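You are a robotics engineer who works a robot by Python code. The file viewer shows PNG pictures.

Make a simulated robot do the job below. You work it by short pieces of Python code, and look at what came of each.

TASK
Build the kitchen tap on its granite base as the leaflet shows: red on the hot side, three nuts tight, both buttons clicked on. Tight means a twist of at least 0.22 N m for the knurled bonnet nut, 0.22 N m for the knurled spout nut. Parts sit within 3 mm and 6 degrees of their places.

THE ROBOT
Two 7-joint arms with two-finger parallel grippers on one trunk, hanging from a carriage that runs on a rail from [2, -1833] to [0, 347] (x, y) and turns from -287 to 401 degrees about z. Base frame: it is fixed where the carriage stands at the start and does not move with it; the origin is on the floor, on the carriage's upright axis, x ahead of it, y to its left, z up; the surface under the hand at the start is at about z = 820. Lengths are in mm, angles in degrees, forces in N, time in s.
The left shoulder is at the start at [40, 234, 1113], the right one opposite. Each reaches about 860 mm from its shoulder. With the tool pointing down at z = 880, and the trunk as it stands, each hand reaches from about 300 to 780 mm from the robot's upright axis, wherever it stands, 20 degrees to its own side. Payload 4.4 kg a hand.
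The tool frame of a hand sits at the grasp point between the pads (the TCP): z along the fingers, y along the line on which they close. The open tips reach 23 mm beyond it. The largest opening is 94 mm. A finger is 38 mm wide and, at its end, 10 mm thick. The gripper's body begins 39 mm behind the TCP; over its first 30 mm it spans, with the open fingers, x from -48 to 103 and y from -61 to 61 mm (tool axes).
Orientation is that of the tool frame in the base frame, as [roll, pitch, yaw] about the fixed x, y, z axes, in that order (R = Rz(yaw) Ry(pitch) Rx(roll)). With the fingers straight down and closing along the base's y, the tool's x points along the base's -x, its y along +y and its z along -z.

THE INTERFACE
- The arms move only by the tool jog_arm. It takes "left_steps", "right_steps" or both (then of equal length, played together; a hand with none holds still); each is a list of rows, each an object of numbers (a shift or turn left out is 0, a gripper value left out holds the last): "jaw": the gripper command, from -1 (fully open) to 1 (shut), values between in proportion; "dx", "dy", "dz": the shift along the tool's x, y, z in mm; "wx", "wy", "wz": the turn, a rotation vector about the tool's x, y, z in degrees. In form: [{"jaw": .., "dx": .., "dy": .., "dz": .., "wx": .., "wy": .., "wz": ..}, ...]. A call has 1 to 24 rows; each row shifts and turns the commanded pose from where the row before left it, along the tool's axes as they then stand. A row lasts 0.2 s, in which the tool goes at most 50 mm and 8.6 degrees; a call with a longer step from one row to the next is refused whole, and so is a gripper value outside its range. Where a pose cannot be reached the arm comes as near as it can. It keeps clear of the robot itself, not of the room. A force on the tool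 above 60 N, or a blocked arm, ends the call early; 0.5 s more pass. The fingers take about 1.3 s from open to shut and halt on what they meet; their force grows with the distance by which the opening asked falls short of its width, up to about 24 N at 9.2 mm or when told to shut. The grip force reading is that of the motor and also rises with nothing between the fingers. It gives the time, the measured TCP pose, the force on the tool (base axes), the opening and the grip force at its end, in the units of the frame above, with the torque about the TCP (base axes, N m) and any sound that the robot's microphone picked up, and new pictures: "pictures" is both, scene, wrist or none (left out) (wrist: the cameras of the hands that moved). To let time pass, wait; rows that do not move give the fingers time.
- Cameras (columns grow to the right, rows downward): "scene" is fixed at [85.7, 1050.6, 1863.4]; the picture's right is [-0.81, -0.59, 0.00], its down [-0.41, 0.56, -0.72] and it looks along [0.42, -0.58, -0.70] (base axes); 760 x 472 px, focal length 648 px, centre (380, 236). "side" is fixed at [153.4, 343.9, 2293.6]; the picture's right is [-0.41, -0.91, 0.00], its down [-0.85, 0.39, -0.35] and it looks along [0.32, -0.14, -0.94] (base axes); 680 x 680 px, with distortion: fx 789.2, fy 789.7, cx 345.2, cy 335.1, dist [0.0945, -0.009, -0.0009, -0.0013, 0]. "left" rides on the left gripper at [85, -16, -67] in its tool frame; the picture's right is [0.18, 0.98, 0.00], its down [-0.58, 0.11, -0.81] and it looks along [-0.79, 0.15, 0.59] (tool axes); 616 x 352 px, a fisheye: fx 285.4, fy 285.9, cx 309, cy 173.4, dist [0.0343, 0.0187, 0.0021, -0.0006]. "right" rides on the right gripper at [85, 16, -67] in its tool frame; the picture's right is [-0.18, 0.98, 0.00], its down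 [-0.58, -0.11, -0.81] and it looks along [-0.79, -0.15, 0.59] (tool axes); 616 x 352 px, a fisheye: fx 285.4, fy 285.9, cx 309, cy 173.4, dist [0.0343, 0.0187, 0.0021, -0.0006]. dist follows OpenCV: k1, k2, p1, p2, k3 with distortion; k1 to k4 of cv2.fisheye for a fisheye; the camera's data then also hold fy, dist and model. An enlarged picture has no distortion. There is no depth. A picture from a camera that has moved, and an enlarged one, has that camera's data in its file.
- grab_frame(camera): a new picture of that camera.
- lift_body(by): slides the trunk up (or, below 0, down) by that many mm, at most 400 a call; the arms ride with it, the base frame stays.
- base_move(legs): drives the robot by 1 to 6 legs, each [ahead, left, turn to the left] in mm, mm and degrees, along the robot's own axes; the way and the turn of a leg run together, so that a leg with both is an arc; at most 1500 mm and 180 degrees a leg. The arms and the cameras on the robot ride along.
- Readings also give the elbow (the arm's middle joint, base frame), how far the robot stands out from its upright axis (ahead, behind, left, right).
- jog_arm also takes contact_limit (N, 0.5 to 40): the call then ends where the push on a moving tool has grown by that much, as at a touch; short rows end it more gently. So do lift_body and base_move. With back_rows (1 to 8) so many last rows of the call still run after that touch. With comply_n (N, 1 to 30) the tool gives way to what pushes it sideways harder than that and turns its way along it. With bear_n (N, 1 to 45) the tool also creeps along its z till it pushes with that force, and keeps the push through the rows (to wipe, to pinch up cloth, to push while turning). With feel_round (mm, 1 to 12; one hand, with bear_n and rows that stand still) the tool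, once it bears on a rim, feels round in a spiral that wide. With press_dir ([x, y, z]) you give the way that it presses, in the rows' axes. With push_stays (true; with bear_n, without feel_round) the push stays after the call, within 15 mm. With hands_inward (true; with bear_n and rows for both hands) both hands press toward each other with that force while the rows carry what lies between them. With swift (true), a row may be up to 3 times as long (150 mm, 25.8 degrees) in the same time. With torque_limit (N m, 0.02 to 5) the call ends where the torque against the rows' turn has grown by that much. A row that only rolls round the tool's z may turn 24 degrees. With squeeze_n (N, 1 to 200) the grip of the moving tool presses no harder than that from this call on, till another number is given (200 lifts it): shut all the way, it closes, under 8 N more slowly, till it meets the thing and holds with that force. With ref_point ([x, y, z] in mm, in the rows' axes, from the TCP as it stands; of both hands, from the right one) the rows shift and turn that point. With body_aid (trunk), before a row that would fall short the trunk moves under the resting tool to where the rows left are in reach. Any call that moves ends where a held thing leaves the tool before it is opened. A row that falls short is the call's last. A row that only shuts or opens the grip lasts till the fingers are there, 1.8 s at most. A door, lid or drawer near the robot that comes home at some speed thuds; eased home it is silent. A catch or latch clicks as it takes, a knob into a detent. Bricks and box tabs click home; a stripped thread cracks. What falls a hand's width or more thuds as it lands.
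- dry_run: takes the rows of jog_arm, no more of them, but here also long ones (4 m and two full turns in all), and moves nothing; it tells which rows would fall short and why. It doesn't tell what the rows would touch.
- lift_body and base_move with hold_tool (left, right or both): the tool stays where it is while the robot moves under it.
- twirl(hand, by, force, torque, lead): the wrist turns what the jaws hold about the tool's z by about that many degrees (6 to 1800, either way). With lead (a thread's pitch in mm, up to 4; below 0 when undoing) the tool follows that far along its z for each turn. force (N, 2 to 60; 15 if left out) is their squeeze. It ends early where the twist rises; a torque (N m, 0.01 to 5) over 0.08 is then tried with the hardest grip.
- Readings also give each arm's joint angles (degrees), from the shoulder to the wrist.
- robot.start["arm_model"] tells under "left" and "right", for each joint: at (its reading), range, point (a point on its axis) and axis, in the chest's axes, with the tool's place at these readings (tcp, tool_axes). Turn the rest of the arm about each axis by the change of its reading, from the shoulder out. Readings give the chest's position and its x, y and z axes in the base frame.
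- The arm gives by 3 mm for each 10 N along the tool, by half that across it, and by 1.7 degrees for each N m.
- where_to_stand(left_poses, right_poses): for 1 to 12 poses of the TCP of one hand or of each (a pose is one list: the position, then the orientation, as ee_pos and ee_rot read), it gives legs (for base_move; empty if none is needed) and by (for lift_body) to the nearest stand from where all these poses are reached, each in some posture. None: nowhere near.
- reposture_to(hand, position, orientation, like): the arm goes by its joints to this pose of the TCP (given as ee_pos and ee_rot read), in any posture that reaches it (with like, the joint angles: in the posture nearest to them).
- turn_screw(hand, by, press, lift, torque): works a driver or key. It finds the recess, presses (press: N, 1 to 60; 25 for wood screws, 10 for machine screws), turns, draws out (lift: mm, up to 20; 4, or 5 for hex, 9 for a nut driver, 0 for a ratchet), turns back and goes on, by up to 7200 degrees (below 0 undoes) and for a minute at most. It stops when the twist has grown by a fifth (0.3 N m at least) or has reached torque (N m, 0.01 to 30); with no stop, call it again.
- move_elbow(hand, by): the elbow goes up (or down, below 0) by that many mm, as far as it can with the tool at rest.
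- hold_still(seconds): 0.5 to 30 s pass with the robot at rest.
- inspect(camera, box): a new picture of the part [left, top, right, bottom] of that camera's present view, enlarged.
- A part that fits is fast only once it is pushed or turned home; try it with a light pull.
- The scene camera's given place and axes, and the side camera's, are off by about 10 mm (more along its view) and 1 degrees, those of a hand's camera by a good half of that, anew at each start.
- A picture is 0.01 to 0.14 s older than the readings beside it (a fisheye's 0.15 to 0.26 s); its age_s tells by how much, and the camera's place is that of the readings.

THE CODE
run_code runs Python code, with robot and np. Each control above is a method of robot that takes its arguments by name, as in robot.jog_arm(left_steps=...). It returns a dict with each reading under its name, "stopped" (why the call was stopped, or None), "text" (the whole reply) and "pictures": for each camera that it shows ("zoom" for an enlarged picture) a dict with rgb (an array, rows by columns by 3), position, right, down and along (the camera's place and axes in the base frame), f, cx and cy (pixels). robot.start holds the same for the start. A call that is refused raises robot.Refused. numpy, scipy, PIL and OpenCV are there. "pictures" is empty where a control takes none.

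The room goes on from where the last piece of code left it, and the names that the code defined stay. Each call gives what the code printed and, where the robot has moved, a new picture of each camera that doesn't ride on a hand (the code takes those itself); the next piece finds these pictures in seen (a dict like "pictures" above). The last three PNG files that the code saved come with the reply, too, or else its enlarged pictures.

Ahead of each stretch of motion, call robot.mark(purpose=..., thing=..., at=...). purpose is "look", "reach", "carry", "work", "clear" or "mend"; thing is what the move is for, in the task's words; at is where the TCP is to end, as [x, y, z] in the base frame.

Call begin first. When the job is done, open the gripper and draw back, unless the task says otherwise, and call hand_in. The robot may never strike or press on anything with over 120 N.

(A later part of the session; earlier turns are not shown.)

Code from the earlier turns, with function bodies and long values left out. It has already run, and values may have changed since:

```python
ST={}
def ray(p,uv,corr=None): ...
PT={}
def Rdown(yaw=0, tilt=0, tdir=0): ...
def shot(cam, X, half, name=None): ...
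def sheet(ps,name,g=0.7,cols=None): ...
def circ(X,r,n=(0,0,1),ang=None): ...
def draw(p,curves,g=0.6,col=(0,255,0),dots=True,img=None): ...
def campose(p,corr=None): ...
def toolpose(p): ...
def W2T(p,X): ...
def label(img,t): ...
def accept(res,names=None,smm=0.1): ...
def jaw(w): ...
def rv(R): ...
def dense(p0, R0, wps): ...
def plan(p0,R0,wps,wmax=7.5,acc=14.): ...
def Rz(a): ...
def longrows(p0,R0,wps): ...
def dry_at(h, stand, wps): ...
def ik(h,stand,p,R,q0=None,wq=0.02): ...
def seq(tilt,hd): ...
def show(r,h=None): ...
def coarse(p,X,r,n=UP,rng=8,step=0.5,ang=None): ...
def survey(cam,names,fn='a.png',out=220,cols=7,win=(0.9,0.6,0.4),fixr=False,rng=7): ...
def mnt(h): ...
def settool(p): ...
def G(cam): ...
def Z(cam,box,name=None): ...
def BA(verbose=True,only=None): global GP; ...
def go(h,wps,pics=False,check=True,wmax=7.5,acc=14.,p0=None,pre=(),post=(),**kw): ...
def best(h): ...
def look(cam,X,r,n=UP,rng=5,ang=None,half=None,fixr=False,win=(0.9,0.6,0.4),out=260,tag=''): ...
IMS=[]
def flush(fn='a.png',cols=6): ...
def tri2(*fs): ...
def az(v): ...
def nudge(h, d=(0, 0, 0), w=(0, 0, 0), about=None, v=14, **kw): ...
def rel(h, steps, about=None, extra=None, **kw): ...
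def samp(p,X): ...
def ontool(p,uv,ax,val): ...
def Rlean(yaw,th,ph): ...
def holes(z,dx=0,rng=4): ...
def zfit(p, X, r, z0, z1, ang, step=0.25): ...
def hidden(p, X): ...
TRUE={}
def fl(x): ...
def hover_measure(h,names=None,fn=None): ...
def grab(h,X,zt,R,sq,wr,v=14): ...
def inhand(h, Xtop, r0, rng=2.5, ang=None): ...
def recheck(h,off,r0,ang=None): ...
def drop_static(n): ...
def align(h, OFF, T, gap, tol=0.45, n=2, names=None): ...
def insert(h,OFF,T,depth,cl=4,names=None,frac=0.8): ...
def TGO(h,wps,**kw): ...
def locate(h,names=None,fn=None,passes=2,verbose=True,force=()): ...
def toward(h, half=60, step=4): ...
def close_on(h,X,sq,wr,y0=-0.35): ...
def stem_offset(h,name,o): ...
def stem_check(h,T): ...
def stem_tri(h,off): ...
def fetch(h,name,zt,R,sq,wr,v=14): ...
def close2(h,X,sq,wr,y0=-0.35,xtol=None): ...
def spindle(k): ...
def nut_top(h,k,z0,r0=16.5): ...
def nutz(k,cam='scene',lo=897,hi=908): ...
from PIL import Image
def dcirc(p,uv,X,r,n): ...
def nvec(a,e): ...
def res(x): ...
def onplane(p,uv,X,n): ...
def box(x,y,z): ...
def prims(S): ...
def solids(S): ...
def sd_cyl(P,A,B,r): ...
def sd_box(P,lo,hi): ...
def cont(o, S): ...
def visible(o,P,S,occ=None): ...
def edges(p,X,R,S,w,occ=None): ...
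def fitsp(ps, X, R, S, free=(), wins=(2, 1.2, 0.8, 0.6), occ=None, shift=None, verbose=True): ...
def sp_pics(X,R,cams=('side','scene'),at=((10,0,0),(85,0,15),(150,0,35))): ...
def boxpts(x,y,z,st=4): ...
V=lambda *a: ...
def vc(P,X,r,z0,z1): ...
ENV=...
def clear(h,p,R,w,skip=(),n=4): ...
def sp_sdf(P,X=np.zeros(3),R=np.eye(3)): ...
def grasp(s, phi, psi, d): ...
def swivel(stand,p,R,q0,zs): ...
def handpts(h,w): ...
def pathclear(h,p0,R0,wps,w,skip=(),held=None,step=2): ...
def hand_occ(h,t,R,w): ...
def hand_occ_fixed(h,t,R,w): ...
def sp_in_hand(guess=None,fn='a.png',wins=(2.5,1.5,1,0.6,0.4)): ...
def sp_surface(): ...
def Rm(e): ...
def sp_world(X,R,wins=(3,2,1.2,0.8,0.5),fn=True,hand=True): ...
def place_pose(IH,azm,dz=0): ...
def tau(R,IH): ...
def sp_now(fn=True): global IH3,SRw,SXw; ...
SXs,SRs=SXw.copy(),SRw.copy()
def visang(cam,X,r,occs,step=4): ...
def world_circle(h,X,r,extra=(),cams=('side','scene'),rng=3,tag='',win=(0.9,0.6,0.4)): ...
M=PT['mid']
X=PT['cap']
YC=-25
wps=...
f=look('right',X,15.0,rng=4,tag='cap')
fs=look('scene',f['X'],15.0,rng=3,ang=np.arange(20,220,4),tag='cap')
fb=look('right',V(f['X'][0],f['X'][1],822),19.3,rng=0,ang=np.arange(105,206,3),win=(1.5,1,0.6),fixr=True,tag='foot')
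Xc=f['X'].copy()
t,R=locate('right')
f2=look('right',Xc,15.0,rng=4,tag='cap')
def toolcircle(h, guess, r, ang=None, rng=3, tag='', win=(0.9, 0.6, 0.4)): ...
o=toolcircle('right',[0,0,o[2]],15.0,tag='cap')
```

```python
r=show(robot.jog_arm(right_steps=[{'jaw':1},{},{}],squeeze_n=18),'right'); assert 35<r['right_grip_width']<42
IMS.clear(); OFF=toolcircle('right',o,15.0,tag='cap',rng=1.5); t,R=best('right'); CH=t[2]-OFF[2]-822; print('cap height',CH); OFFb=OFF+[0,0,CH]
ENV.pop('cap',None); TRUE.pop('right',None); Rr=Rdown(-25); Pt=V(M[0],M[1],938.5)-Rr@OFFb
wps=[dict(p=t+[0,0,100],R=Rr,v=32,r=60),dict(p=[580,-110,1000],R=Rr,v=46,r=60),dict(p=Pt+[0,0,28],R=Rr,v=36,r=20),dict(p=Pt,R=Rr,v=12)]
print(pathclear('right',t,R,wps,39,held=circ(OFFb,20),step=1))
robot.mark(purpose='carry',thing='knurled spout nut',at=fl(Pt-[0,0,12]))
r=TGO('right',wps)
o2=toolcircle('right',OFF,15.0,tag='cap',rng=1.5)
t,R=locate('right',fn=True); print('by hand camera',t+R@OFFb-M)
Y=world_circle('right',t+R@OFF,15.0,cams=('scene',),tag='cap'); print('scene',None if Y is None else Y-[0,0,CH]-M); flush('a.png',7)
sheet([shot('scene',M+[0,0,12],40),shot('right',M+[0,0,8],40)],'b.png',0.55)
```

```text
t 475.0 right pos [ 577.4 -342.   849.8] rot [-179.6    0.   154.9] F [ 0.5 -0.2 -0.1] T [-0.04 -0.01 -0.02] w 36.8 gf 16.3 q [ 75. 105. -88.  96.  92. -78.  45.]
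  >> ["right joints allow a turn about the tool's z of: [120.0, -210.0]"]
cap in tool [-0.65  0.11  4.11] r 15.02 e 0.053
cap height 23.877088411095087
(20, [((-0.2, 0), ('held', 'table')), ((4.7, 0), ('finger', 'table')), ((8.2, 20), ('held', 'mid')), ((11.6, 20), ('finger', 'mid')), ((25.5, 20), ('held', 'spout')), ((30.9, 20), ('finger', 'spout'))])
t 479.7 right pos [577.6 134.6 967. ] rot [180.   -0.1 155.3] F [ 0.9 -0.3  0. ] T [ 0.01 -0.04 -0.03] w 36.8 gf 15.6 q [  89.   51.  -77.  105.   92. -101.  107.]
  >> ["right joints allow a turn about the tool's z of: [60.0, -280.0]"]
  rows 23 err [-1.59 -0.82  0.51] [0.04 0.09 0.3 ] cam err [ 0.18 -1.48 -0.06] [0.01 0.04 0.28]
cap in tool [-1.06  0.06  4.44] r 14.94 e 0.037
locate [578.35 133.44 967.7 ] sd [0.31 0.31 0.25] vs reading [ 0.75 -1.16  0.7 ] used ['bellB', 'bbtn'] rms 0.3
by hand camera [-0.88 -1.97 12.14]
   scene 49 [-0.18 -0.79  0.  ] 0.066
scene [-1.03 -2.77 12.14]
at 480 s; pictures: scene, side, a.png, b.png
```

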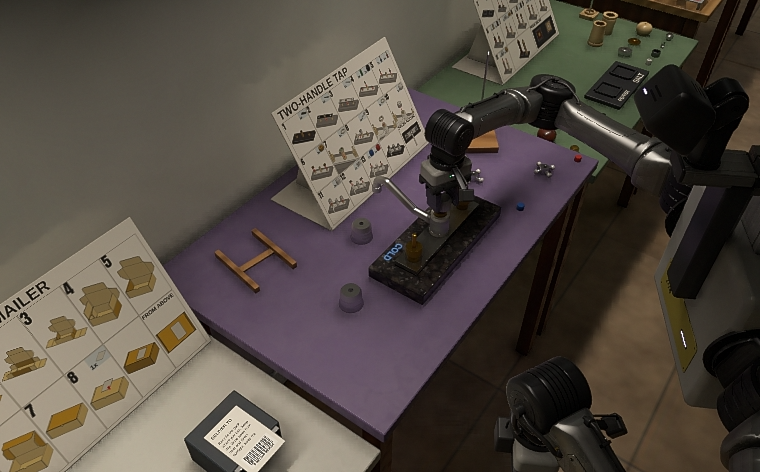

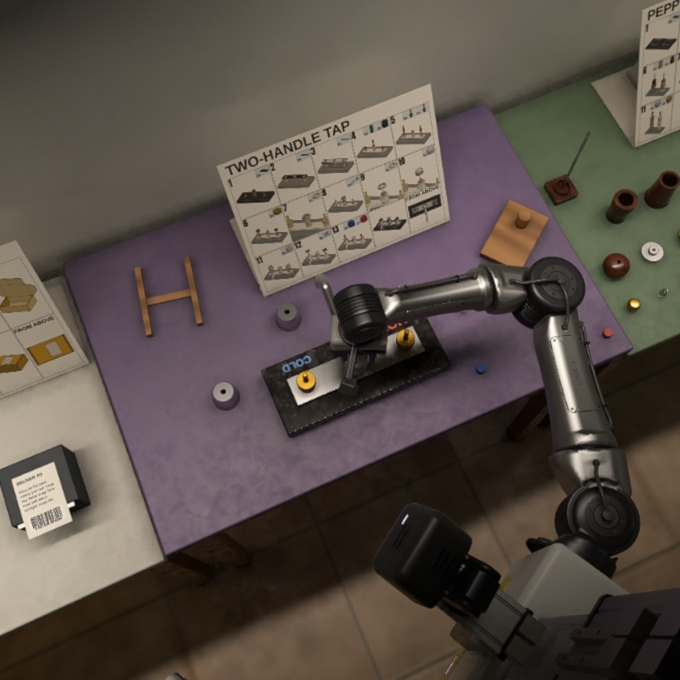

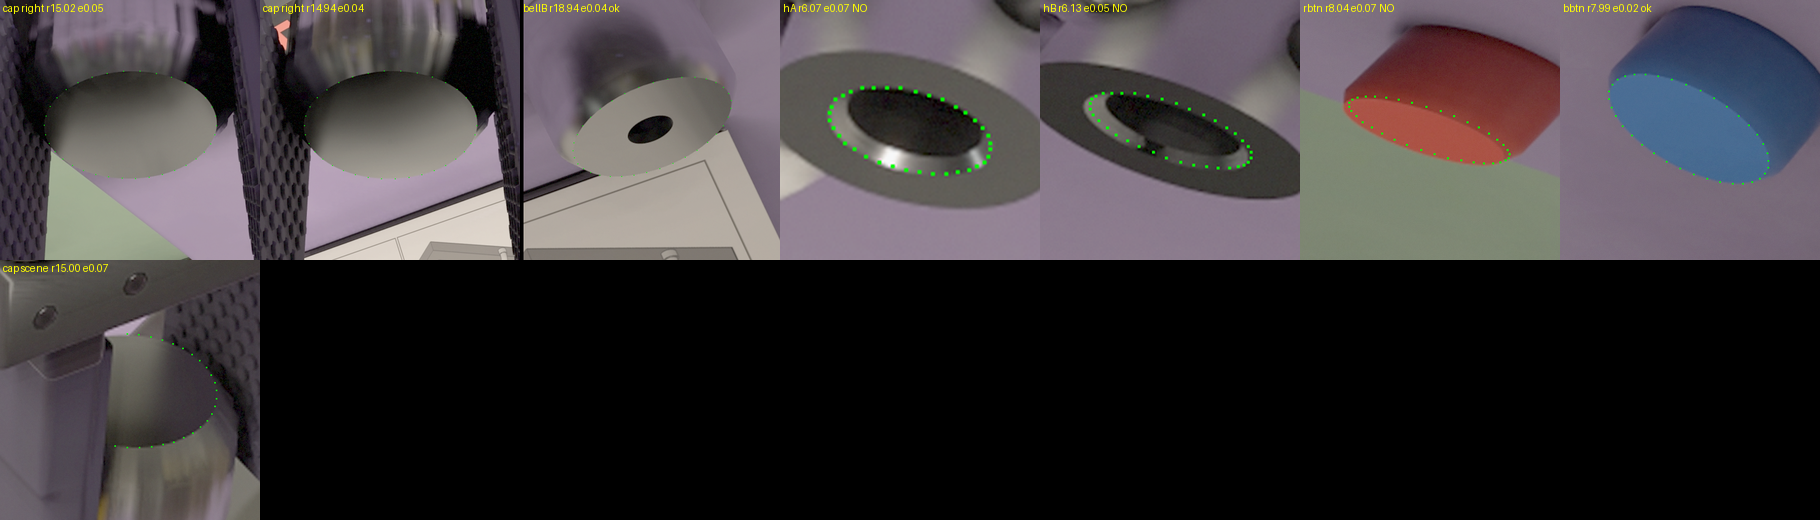

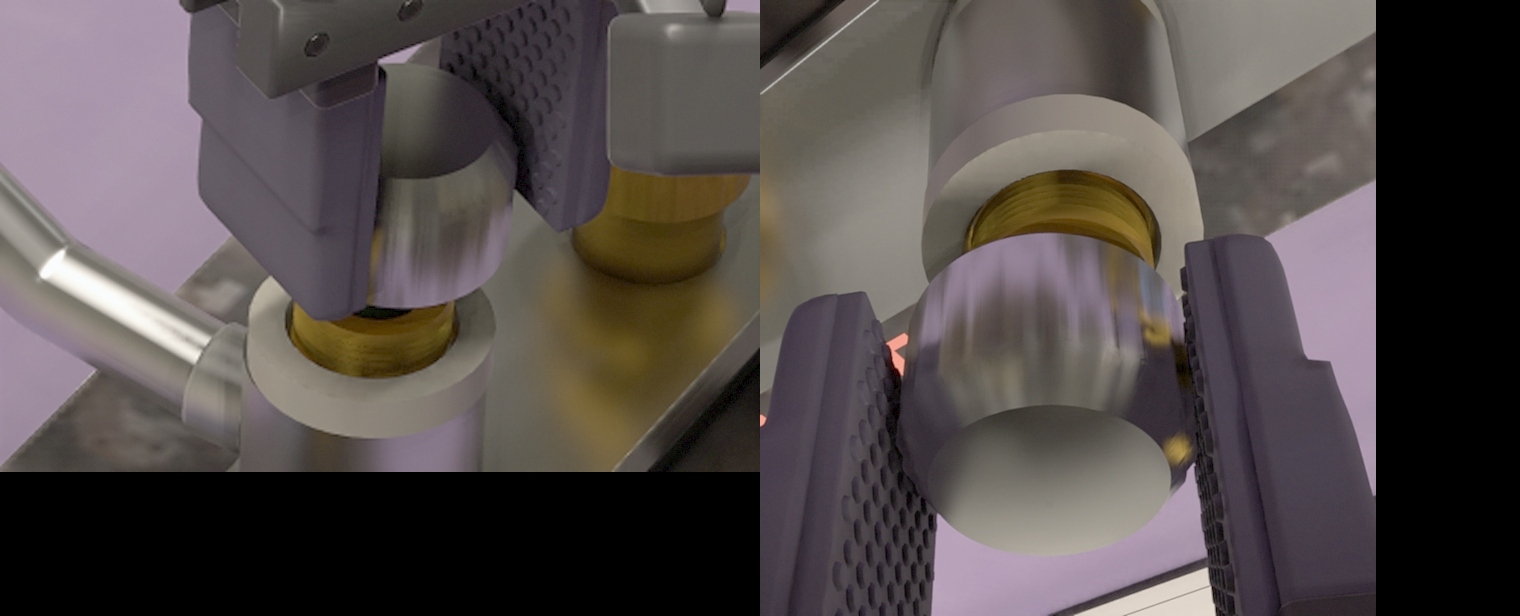

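```python
OFF=V(-0.85,0.1,4.3); CH=23.6; OFFb=OFF+[0,0,CH]; SCB=V(0.15,-0.38,0)
def where(OFF,r,Hh,T,ang=None,fn='a.png'):
    IMS.clear(); t,R=locate('right',verbose=True); e1=t+R@(OFF+[0,0,Hh])-T
    Y=world_circle('right',t+R@OFF,r,cams=('scene',),tag='held',rng=2); e2=None if Y is None else Y-SCB+R[:,2]*Hh-T
    print('hand cam',e1,'scene',e2)
    if fn and IMS: flush(fn)
    return e1 if e2 is None else (e1+e2)/2
r=rel('right',[(0.85,2.1,-4),(0,0,-5.3),{},{},{}])
e=where(OFF,15.0,CH,M)
```

```text
t 480.8 right pos [579.8 137.4 958.3] rot [180.   -0.2 155.3] F [-0.2 -0.6 -1.5] T [-0.01 -0.01  0.03] w 36.8 gf 16.3 q [  88.   51.  -78.  104.   92. -101.  107.]
  >> ["right joints allow a turn about the tool's z of: [60.0, -280.0]"]
  err [1.22 0.13 0.75] [0.03 0.04 0.02]
locate [580.34 134.72 958.62] sd [0.32 0.29 0.25] vs reading [ 0.54 -2.68  0.32] used ['bellB', 'rbtn', 'bbtn'] rms 0.4
   scene 49 [-0.17 -0.7   0.  ] 0.061
hand cam [ 1.28 -0.75  3.15] scene [ 0.95 -1.07  3.15]
at 481 s; pictures: scene, side, a.png
```

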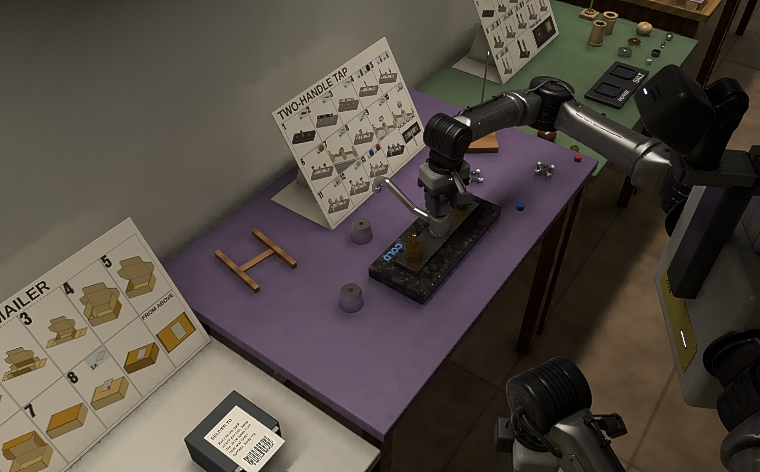

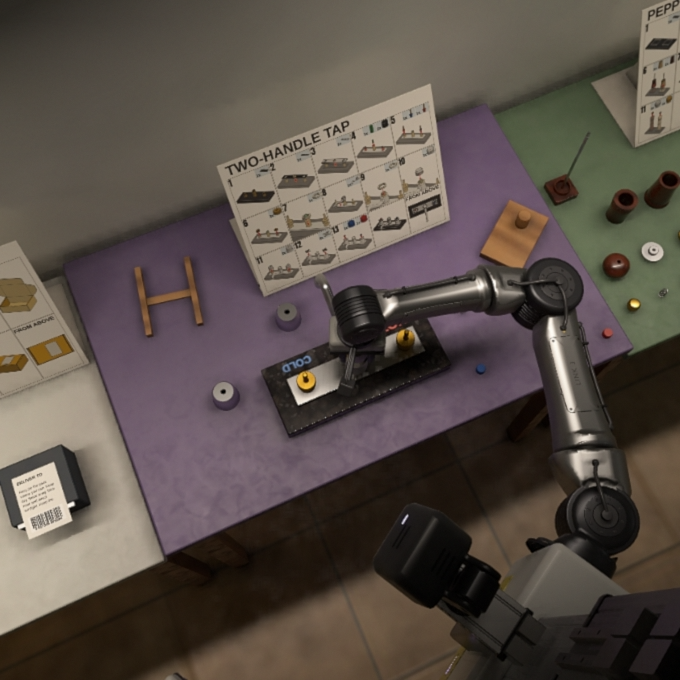

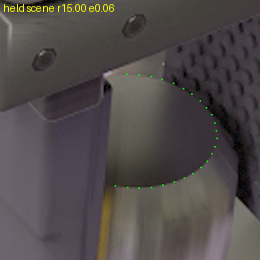

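```python
r=rel('right',[(-0.9,0.75,-1.0),(0,0,-1.5),(0,0,-1.5),(0,0,-1.5),(0,0,-1.5),{},{}],contact_limit=4)
e=where(OFF,15.0,CH,M); o2=toolcircle('right',OFF,15.0,tag='cap',rng=1.5); IMS.clear()
sheet([shot('scene',M+[0,0,5],40),shot('right',M+[0,0,3],40)],'b.png',0.55)
```

```text
t 482.5 right pos [578.6 137.2 953.9] rot [-179.9   -0.1  155.3] F [-0.2  0.5 -0.6] T [-0.03  0.03  0.02] w 37.1 gf 16.4 q [  87.   51.  -78.  105.   91. -100.  107.]
STOPPED stopped in row 6 (right hand): the force on the tool changed by as much as was asked; the commanded pose now lies on the row's line, as far along as the tool got
  >> ["right joints allow a turn about the tool's z of: [60.0, -280.0]", "stopped in row 6 (right hand): the force on the tool changed by as much as was asked; the commanded pose now lies on the row's line, as far along as the tool got"]
  err [-0.17 -0.6   2.79] [-0.11  0.01 -0.03]
locate [579.43 135.84 954.01] sd [0.3  0.3  0.23] vs reading [ 0.83 -1.36  0.11] used ['bellB', 'bbtn'] rms 0.26
   scene 49 [-0.34 -0.41  0.  ] 0.047
hand cam [ 0.36  0.3  -1.45] scene [-0.13  0.27 -1.45]
cap in tool [-0.69  0.11  4.44] r 14.97 e 0.018
at 482 s; pictures: scene, side, a.png, b.png
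```

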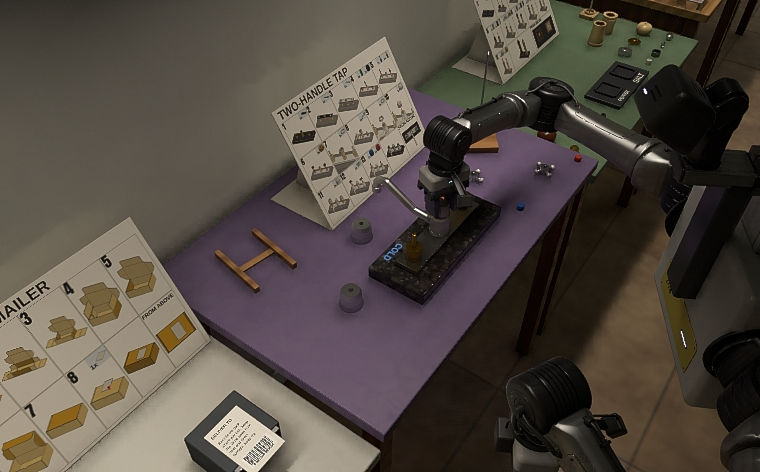

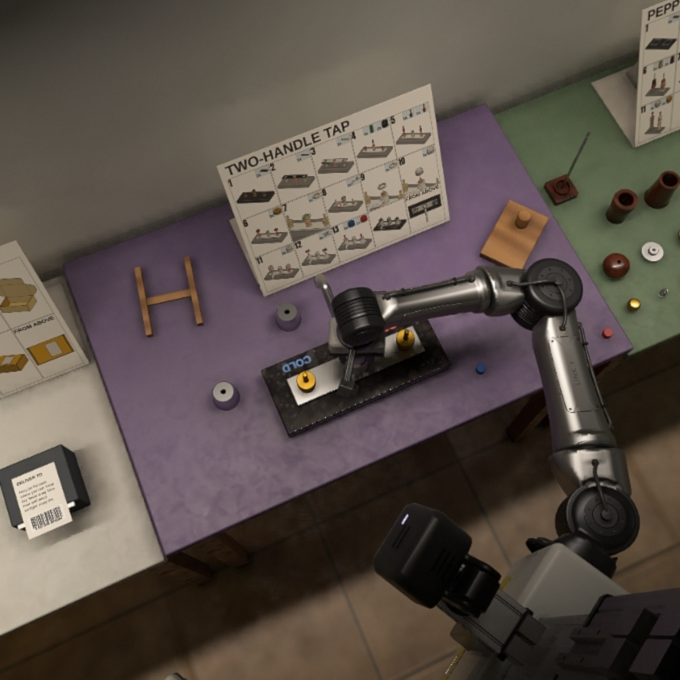

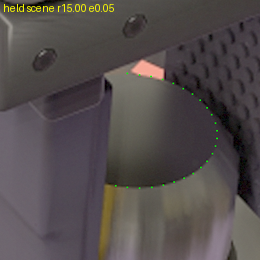

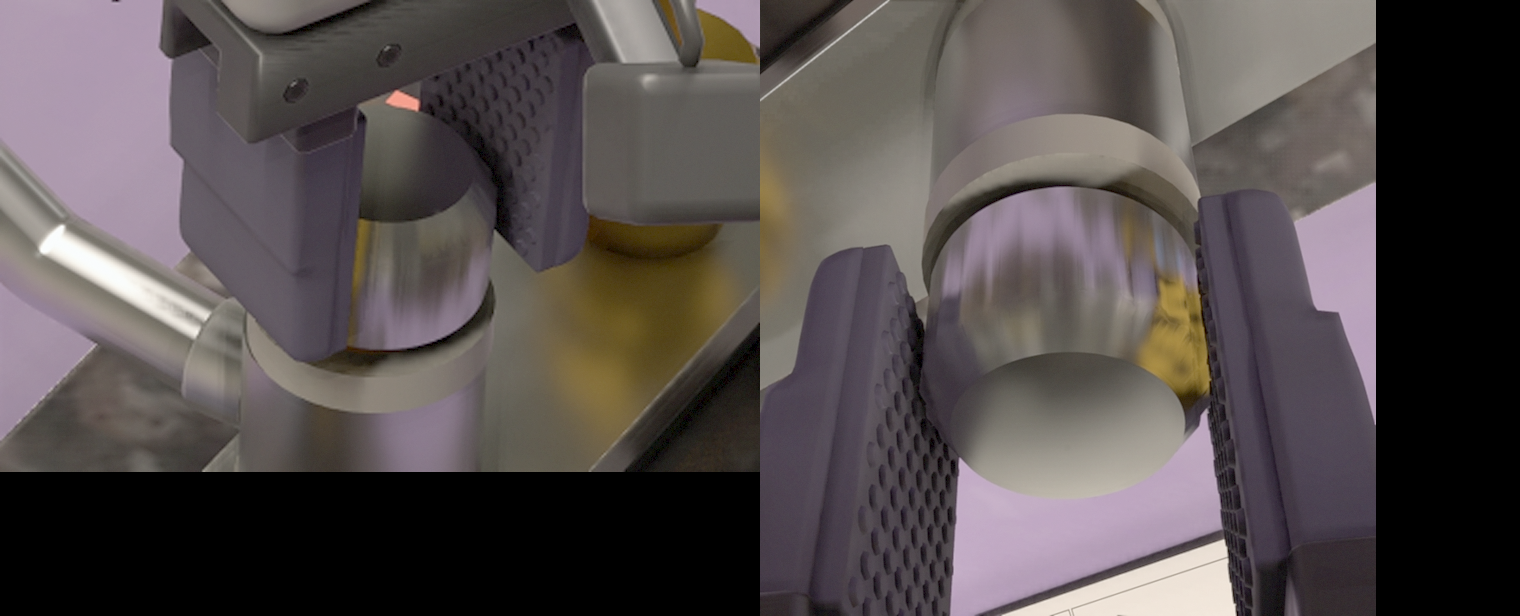

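```python
robot.mark(purpose='work',thing='knurled spout nut',at=fl([M[0],M[1],946.5]))
r=show(robot.twirl(hand='right',by=1800,force=16,torque=0.32,lead=1.5),'right'); print(ST['right_elbow'])
t,R=best('right'); print(t)
sheet([shot('scene',M+[0,0,0],45),shot('right',M+[0,0,0],40)],'b.png',0.55)
```

```text
t 541.6 right pos [580.5 136.1 948.4] rot [179.6  -0.1 115.4] F [-0.7 -0.6 -0.6] T [0.02 0.   0.03] w 56.9 gf 0.1 q [  68.   45.  -51.  105.   80. -115.  146.]
  >> ['fingers rolled: 940.0', 'strokes: 6']
[503.6, -150.0, 977.0]
[579.96 136.54 948.87]
at 542 s; pictures: scene, side, b.png
```

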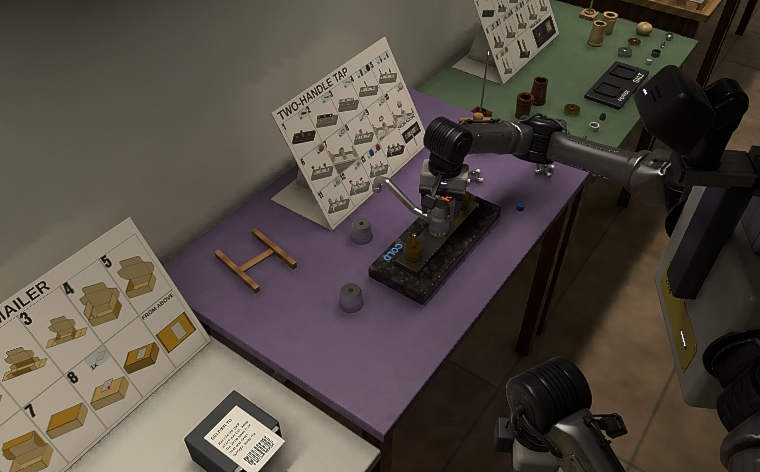

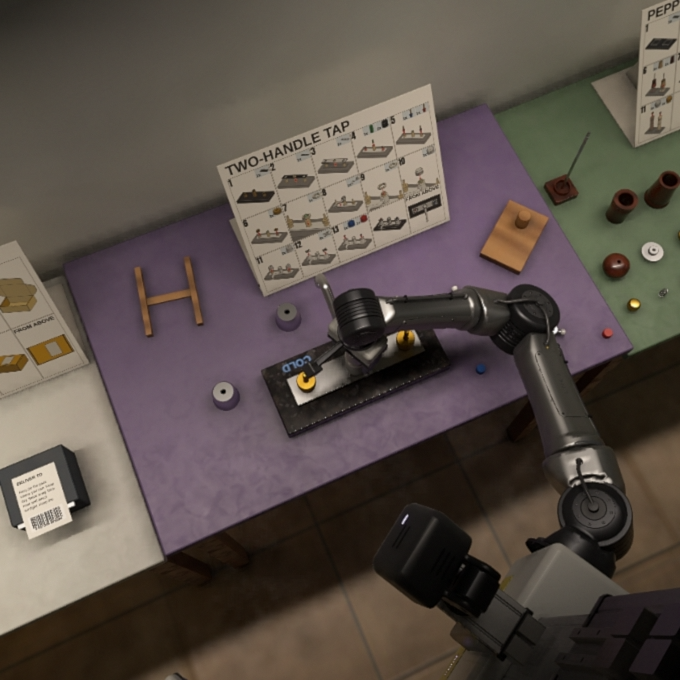

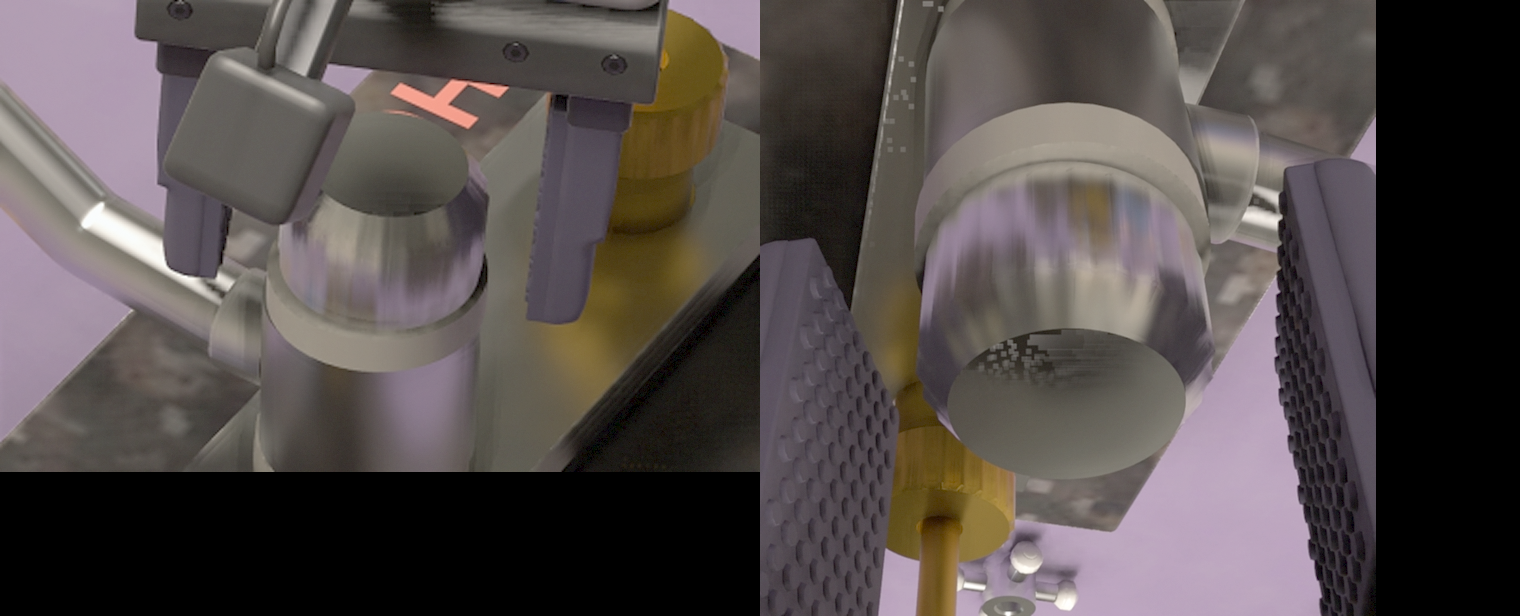

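```python
def capz():
    IMS.clear(); t,R=best('right'); X=V(M[0],M[1],t[2]-3.5); a=visang('scene',X,15,[hand_occ_fixed('right',t,R,ST['right_grip_width']+1.5)])
    out=[]
    if len(a)>14:
        f=look('scene',X,15.0,rng=3,ang=a,fixr=True,tag='cap'); o,d=ray(f['p'],f['uv']); s=((M+SCB-o)[:2]@d[:2])/(d[:2]@d[:2]); Y=o+d*s; print('cap top by scene',Y-SCB,f['e'])
    q=toolcircle('right',[0,0,3.5],15.0,tag='cap'); print('hand',t+R@q); flush('a.png')
capz()
r=show(robot.twirl(hand='right',by=1200,force=16,torque=0.32,lead=1.5),'right'); print(ST['right_elbow'])
capz()
sheet([shot('scene',M+[0,0,0],45),shot('right',M+[0,0,0],40)],'b.png',0.55)
```

```text
cap top by scene [579.88 135.27 945.52] 0.053060507818447344
cap in tool [0.92 0.24 3.9 ] r 14.92 e 0.031
hand [579.79 137.49 944.98]
t 586.9 right pos [580.4 136.6 945.5] rot [180.    0.1 140.2] F [-0.8 -0.4 -0.3] T [ 0.01 -0.04  0.  ] w 56.9 gf 0.0 q [  67.   45.  -50.  105.   79. -116.  121.]
STOPPED the twist at the wrist rose to the torque asked for
  >> ['fingers rolled: 513.0', 'strokes: 5', 'stopped: the twist at the wrist rose to the torque asked for']
[504.0, -152.2, 969.8]
cap top by scene [579.8  135.23 943.35] 0.04096683444121905
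cap in tool [0.61 0.14 3.4 ] r 15.02 e 0.025
hand [580.59 136.35 943.11]
at 587 s; pictures: scene, side, a.png, b.png
```

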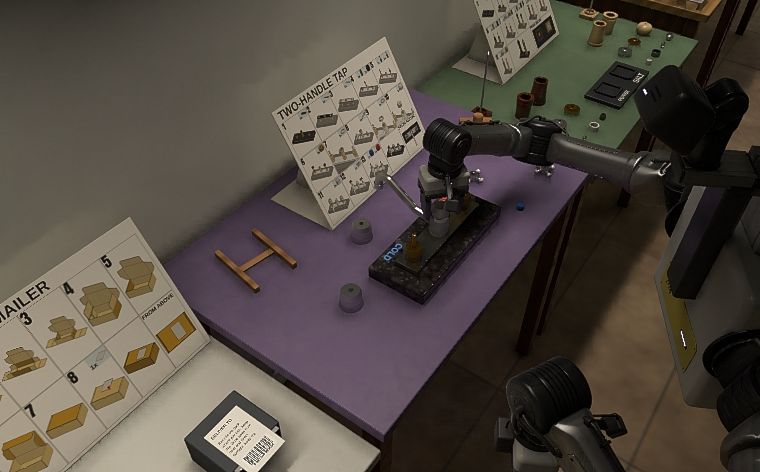

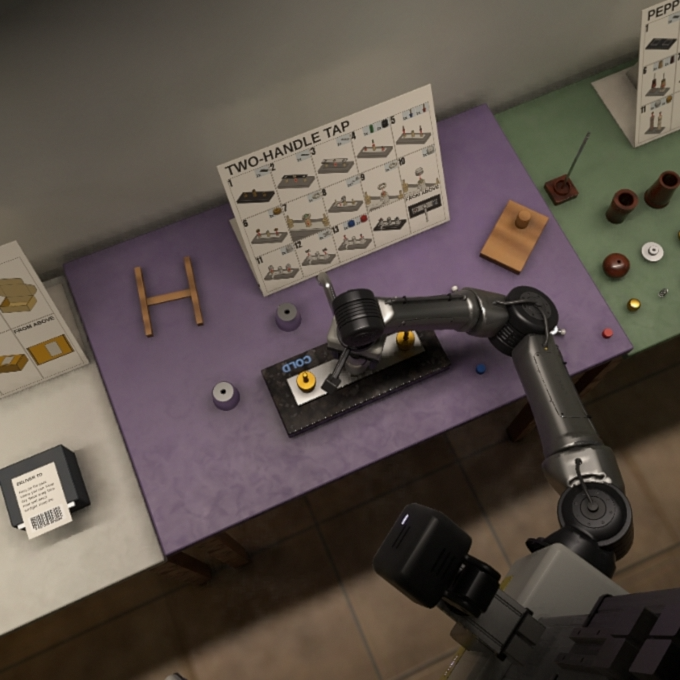

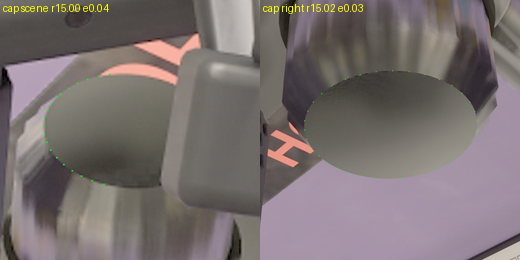

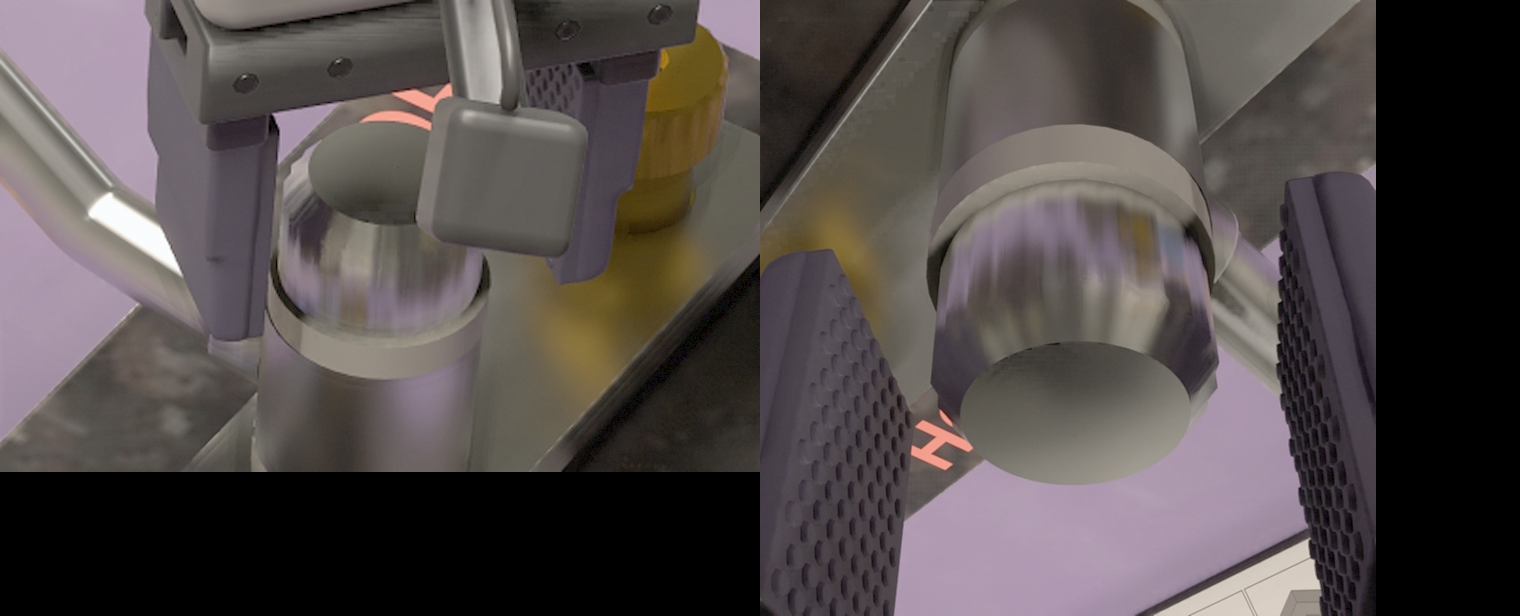

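```python
SXw,SRw=sp_world(SXs,Rz(-0.3),fn=False,wins=(4,3,2,1.2,0.8,0.5)); SXs,SRs=SXw.copy(),SRw.copy()
ENV['mid']=lambda P:vc(P,PT['mid'],21.5,860,943.5)
robot.mark(purpose='clear',thing='knurled spout nut',at=fl([M[0],M[1],1000]))
r=show(robot.move_elbow(hand='right',by=130),'right'); print(ST['right_elbow'])
TRUE.pop('right',None); t,R=best('right'); X=PT['bellA']; YB=-20
wps=[dict(p=[t[0],t[1],1005],R=R,v=30,r=25),dict(p=[610,290,1000],R=Rdown(YB),w=64,v=44,r=60),dict(p=[X[0],X[1],950],R=Rdown(YB),v=36,r=35),dict(p=[X[0],X[1],898],R=Rdown(YB),v=20)]
print(pathclear('right',t,R,wps,64,step=1))
stand=(ST['chest position'][1],np.degrees(np.arctan2(ST['chest axes'][0][1],ST['chest axes'][0][0])),ST['chest position'][2]); q=np.array(ST['right_joint angles'])
for w in wps+[dict(p=[X[0],X[1],856],R=Rdown(YB))]:
    q,e,J=ik('right',stand,w['p'],w['R'],q); print(q.round(0),round(e,1),J[3].round(0))
print(robot.dry_run(right_steps=longrows(t,R,wps+[dict(p=[X[0],X[1],856],R=Rdown(YB))]))['text'])
```

```text
spout [579.48 135.84 892.88] sd [0.03 0.05 0.07 0.07 0.03 0.02] med 0.036 n [53, 0, 14, 117, 112, 66] {} {}
hub bottom - post top [ -0.32   0.57 -52.69] turn from upright [-0.1  -0.09 -1.6 ]
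t 588.6 right pos [580.2 136.8 945.9] rot [180.    0.  140.2] F [0.2 0.4 0.3] T [0.   0.01 0.02] w 56.9 gf 0.2 q [ 99.  52. -94. 105.  96. -91. 122.]
[502.3, -182.3, 1097.8]
(13, [((9.3, 0), ('finger', 'mid')), ((14.4, 13), ('finger', 'bellA')), ((16.5, 0), ('finger', 'spout')), ((38.4, 6), ('finger', 'cold')), ((41.8, 13), ('finger', 'granite')), ((42.4, 0), ('housing', 'mid'))])
[104.  51. -92. 103. 101. -97. 121.] 0.0 [ 501. -178. 1122.]
[101.  27. -92.  76.  99. -96.  99.] 0.0 [ 516.  -21. 1126.]
[ 96.   9. -93.  49.  96. -92.  89.] 0.0 [ 488.   92. 1097.]
[ 92.   9. -95.  50.  94. -88.  90.] 0.0 [ 491.   91. 1070.]
[ 89.   9. -96.  50.  93. -84.  89.] 0.0 [ 490.   92. 1048.]
every row is in reach
at 589 s; pictures: scene, side, 1524_zoom.png, 1525_zoom.png, 1526_zoom.png
```

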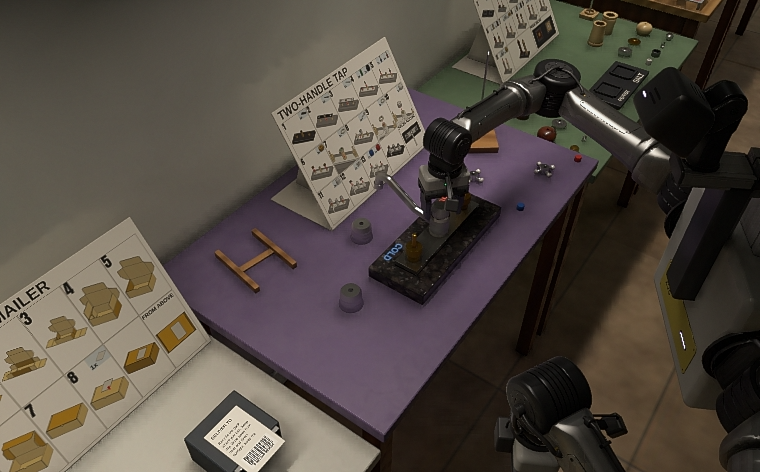

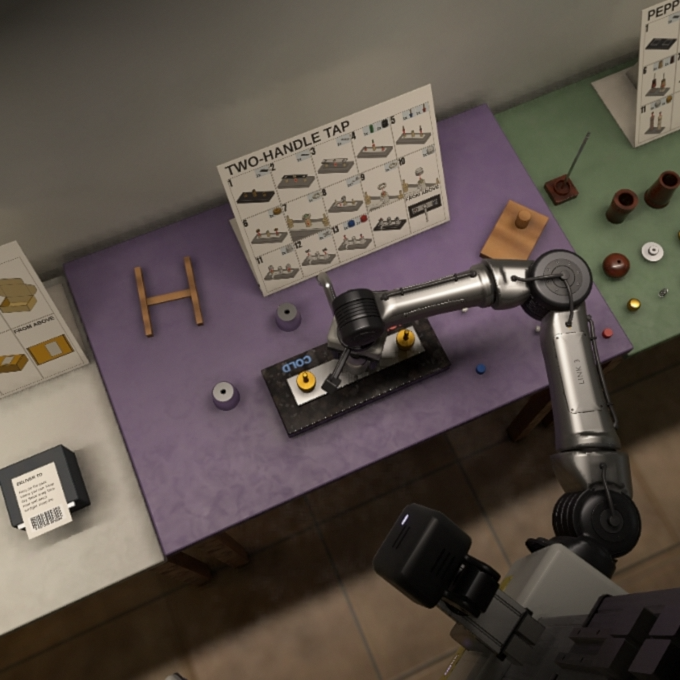

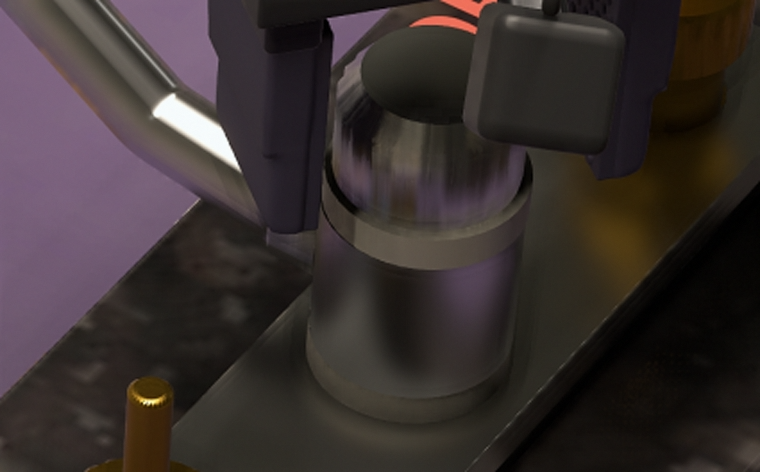

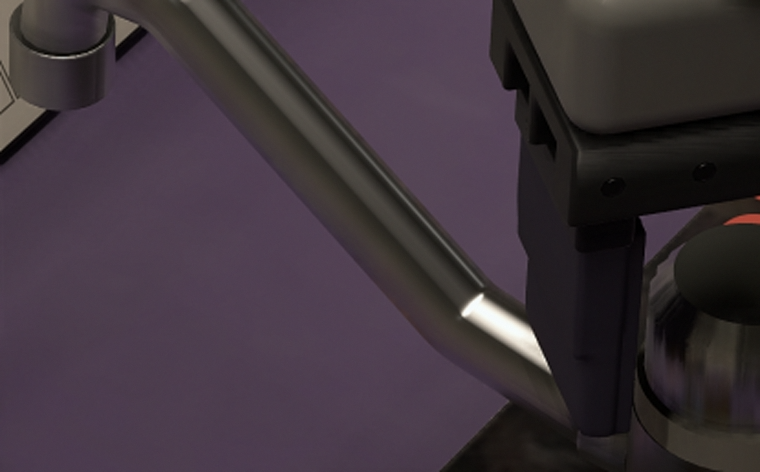

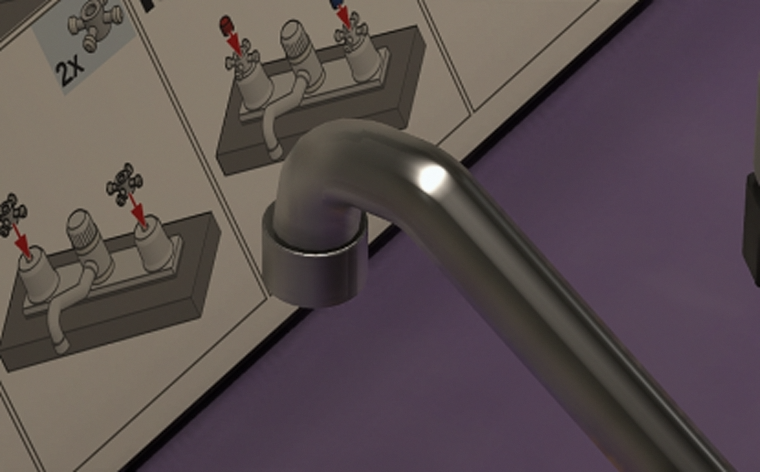

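```python
pb=shot('scene',X-[0,0,20],35); pa=shot('scene',PT['bellB']-[0,0,20],35)
cur=lambda X:[circ(X,19),circ(X-[0,0,40.7],24)]
sheet([draw(pb,cur(X),g=.5),draw(pa,cur(PT['bellB']),g=.5)],'b.png',1)
robot.mark(purpose='reach',thing='bell cover',at=fl([X[0],X[1],860]))
r=TGO('right',wps); print(ST['right_elbow'])
IMS.clear(); t,R=locate('right',force=['bellA'],fn=True); flush('a.png'); print('bell in tool',R.T@(X-t))
p=shot('right',X-[0,0,20],38); Image.fromarray(draw(p,cur(X),g=.5)).save('d.png')
```

```text
t 591.9 right pos [635.  382.8 897.5] rot [-179.8   -0.1  159.9] F [-1.2 -0.4 -0.2] T [ 0.05  0.01 -0.05] w 63.6 gf 0.1 q [ 91.  10. -93.  50.  93. -88.  89.]
  >> ["right joints allow a turn about the tool's z of: [80.0, -260.0]"]
  rows 16 err [ 1.34 -1.71 -0.5 ] [-0.15  0.16 -0.1 ] cam err [ 1.2  -1.46 -0.83] [-0.11  0.01 -0.16]
[490.5, 89.8, 1070.3]
locate [635.41 380.85 898.04] sd [0.24 0.2  0.27] vs reading [ 0.41 -1.95  0.54] used ['bellA'] rms 0.26
bell in tool [ 2.89  2.93 35.32]
at 592 s; pictures: scene, side, b.png, a.png, d.png
```

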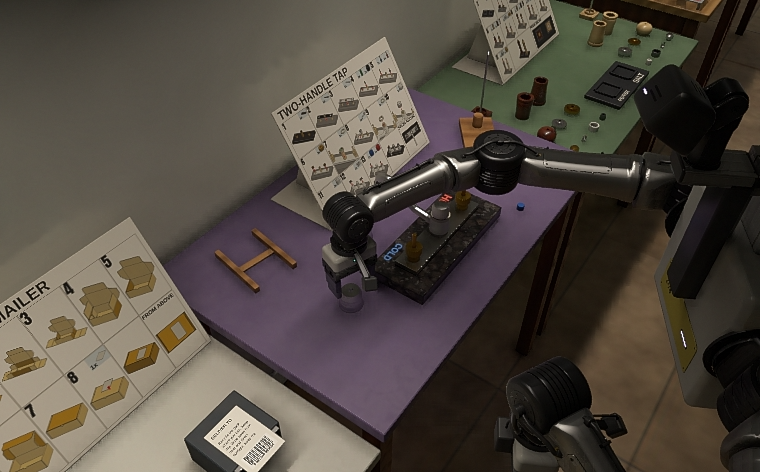

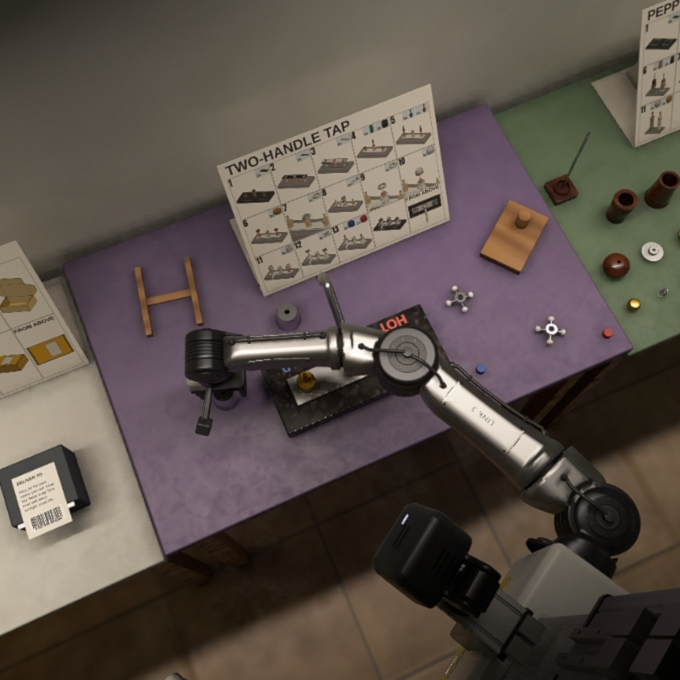

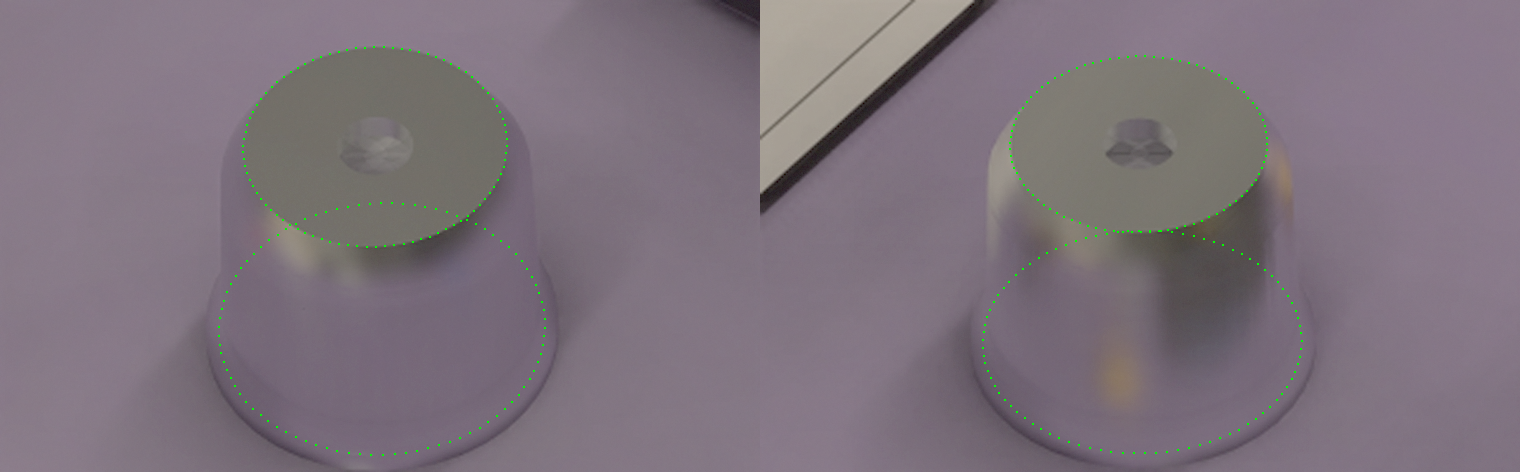

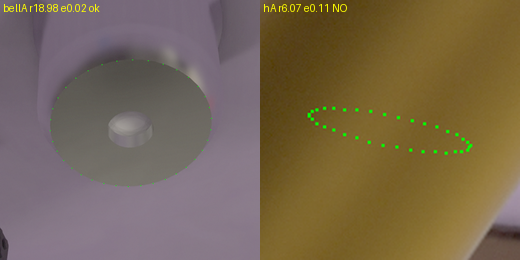

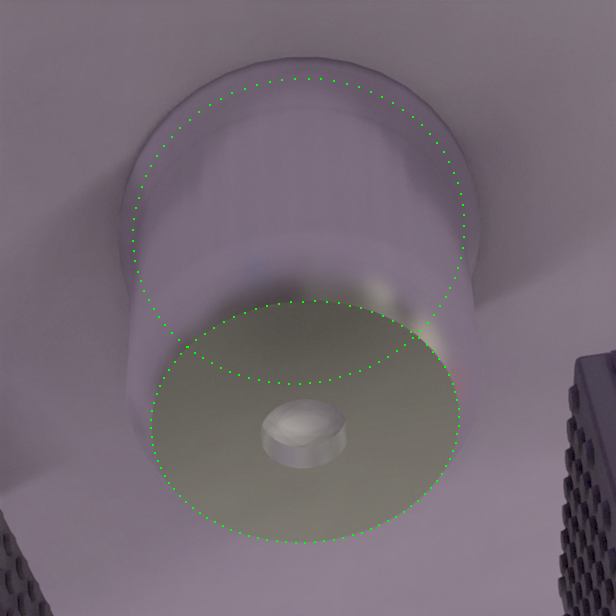

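```python
X=fetch('right','bellA',861.5,Rdown(YB),14,(42,49),v=16)
o=close2('right',X,14,(42,49),y0=0.1)
IMS.clear(); OFF=toolcircle('right',o,18.98,tag='bell',rng=2.5,ang=np.r_[-70:71:4,110:251:4]+YB); t,R=TRUE['right']; print('expected z',t[2]-X[2]); flush('a.png')
```

```text
t 593.4 right pos [631.4 387.5 860.9] rot [179.8   0.2 159.8] F [ 0.1 -0.5 -0.1] T [-0.04 -0.02  0.02] w 63.6 gf 0.0 q [ 88.   9. -94.  50.  91. -86.  90.]
  >> ["right joints allow a turn about the tool's z of: [80.0, -260.0]"]
  rows 7 err [-2.26  2.99 -0.6 ] [ 0.12 -0.26 -0.2 ] cam err [-2.73  2.9   0.29] [ 0.14 -0.23 -0.19]
locate [630.96 386.16 862.34] sd [0.29 0.23 0.27] vs reading [-0.44 -1.34  1.44] used ['bellA'] rms 0.27
in tool [-3.1  -0.61 -0.36]
t 595.0 right pos [631.3 387.4 860.6] rot [179.8   0.2 159.8] F [-0.2 -0.1  0.5] T [-0.01  0.01 -0.01] w 46.4 gf 13.7 q [ 88.   9. -94.  50.  91. -86.  90.]
  >> ["right joints allow a turn about the tool's z of: [80.0, -260.0]"]
bell in tool [-3.5   0.24 -0.66] r 19.06 e 0.037
expected z -0.37083694581940563
at 595 s; pictures: scene, side, a.png
```

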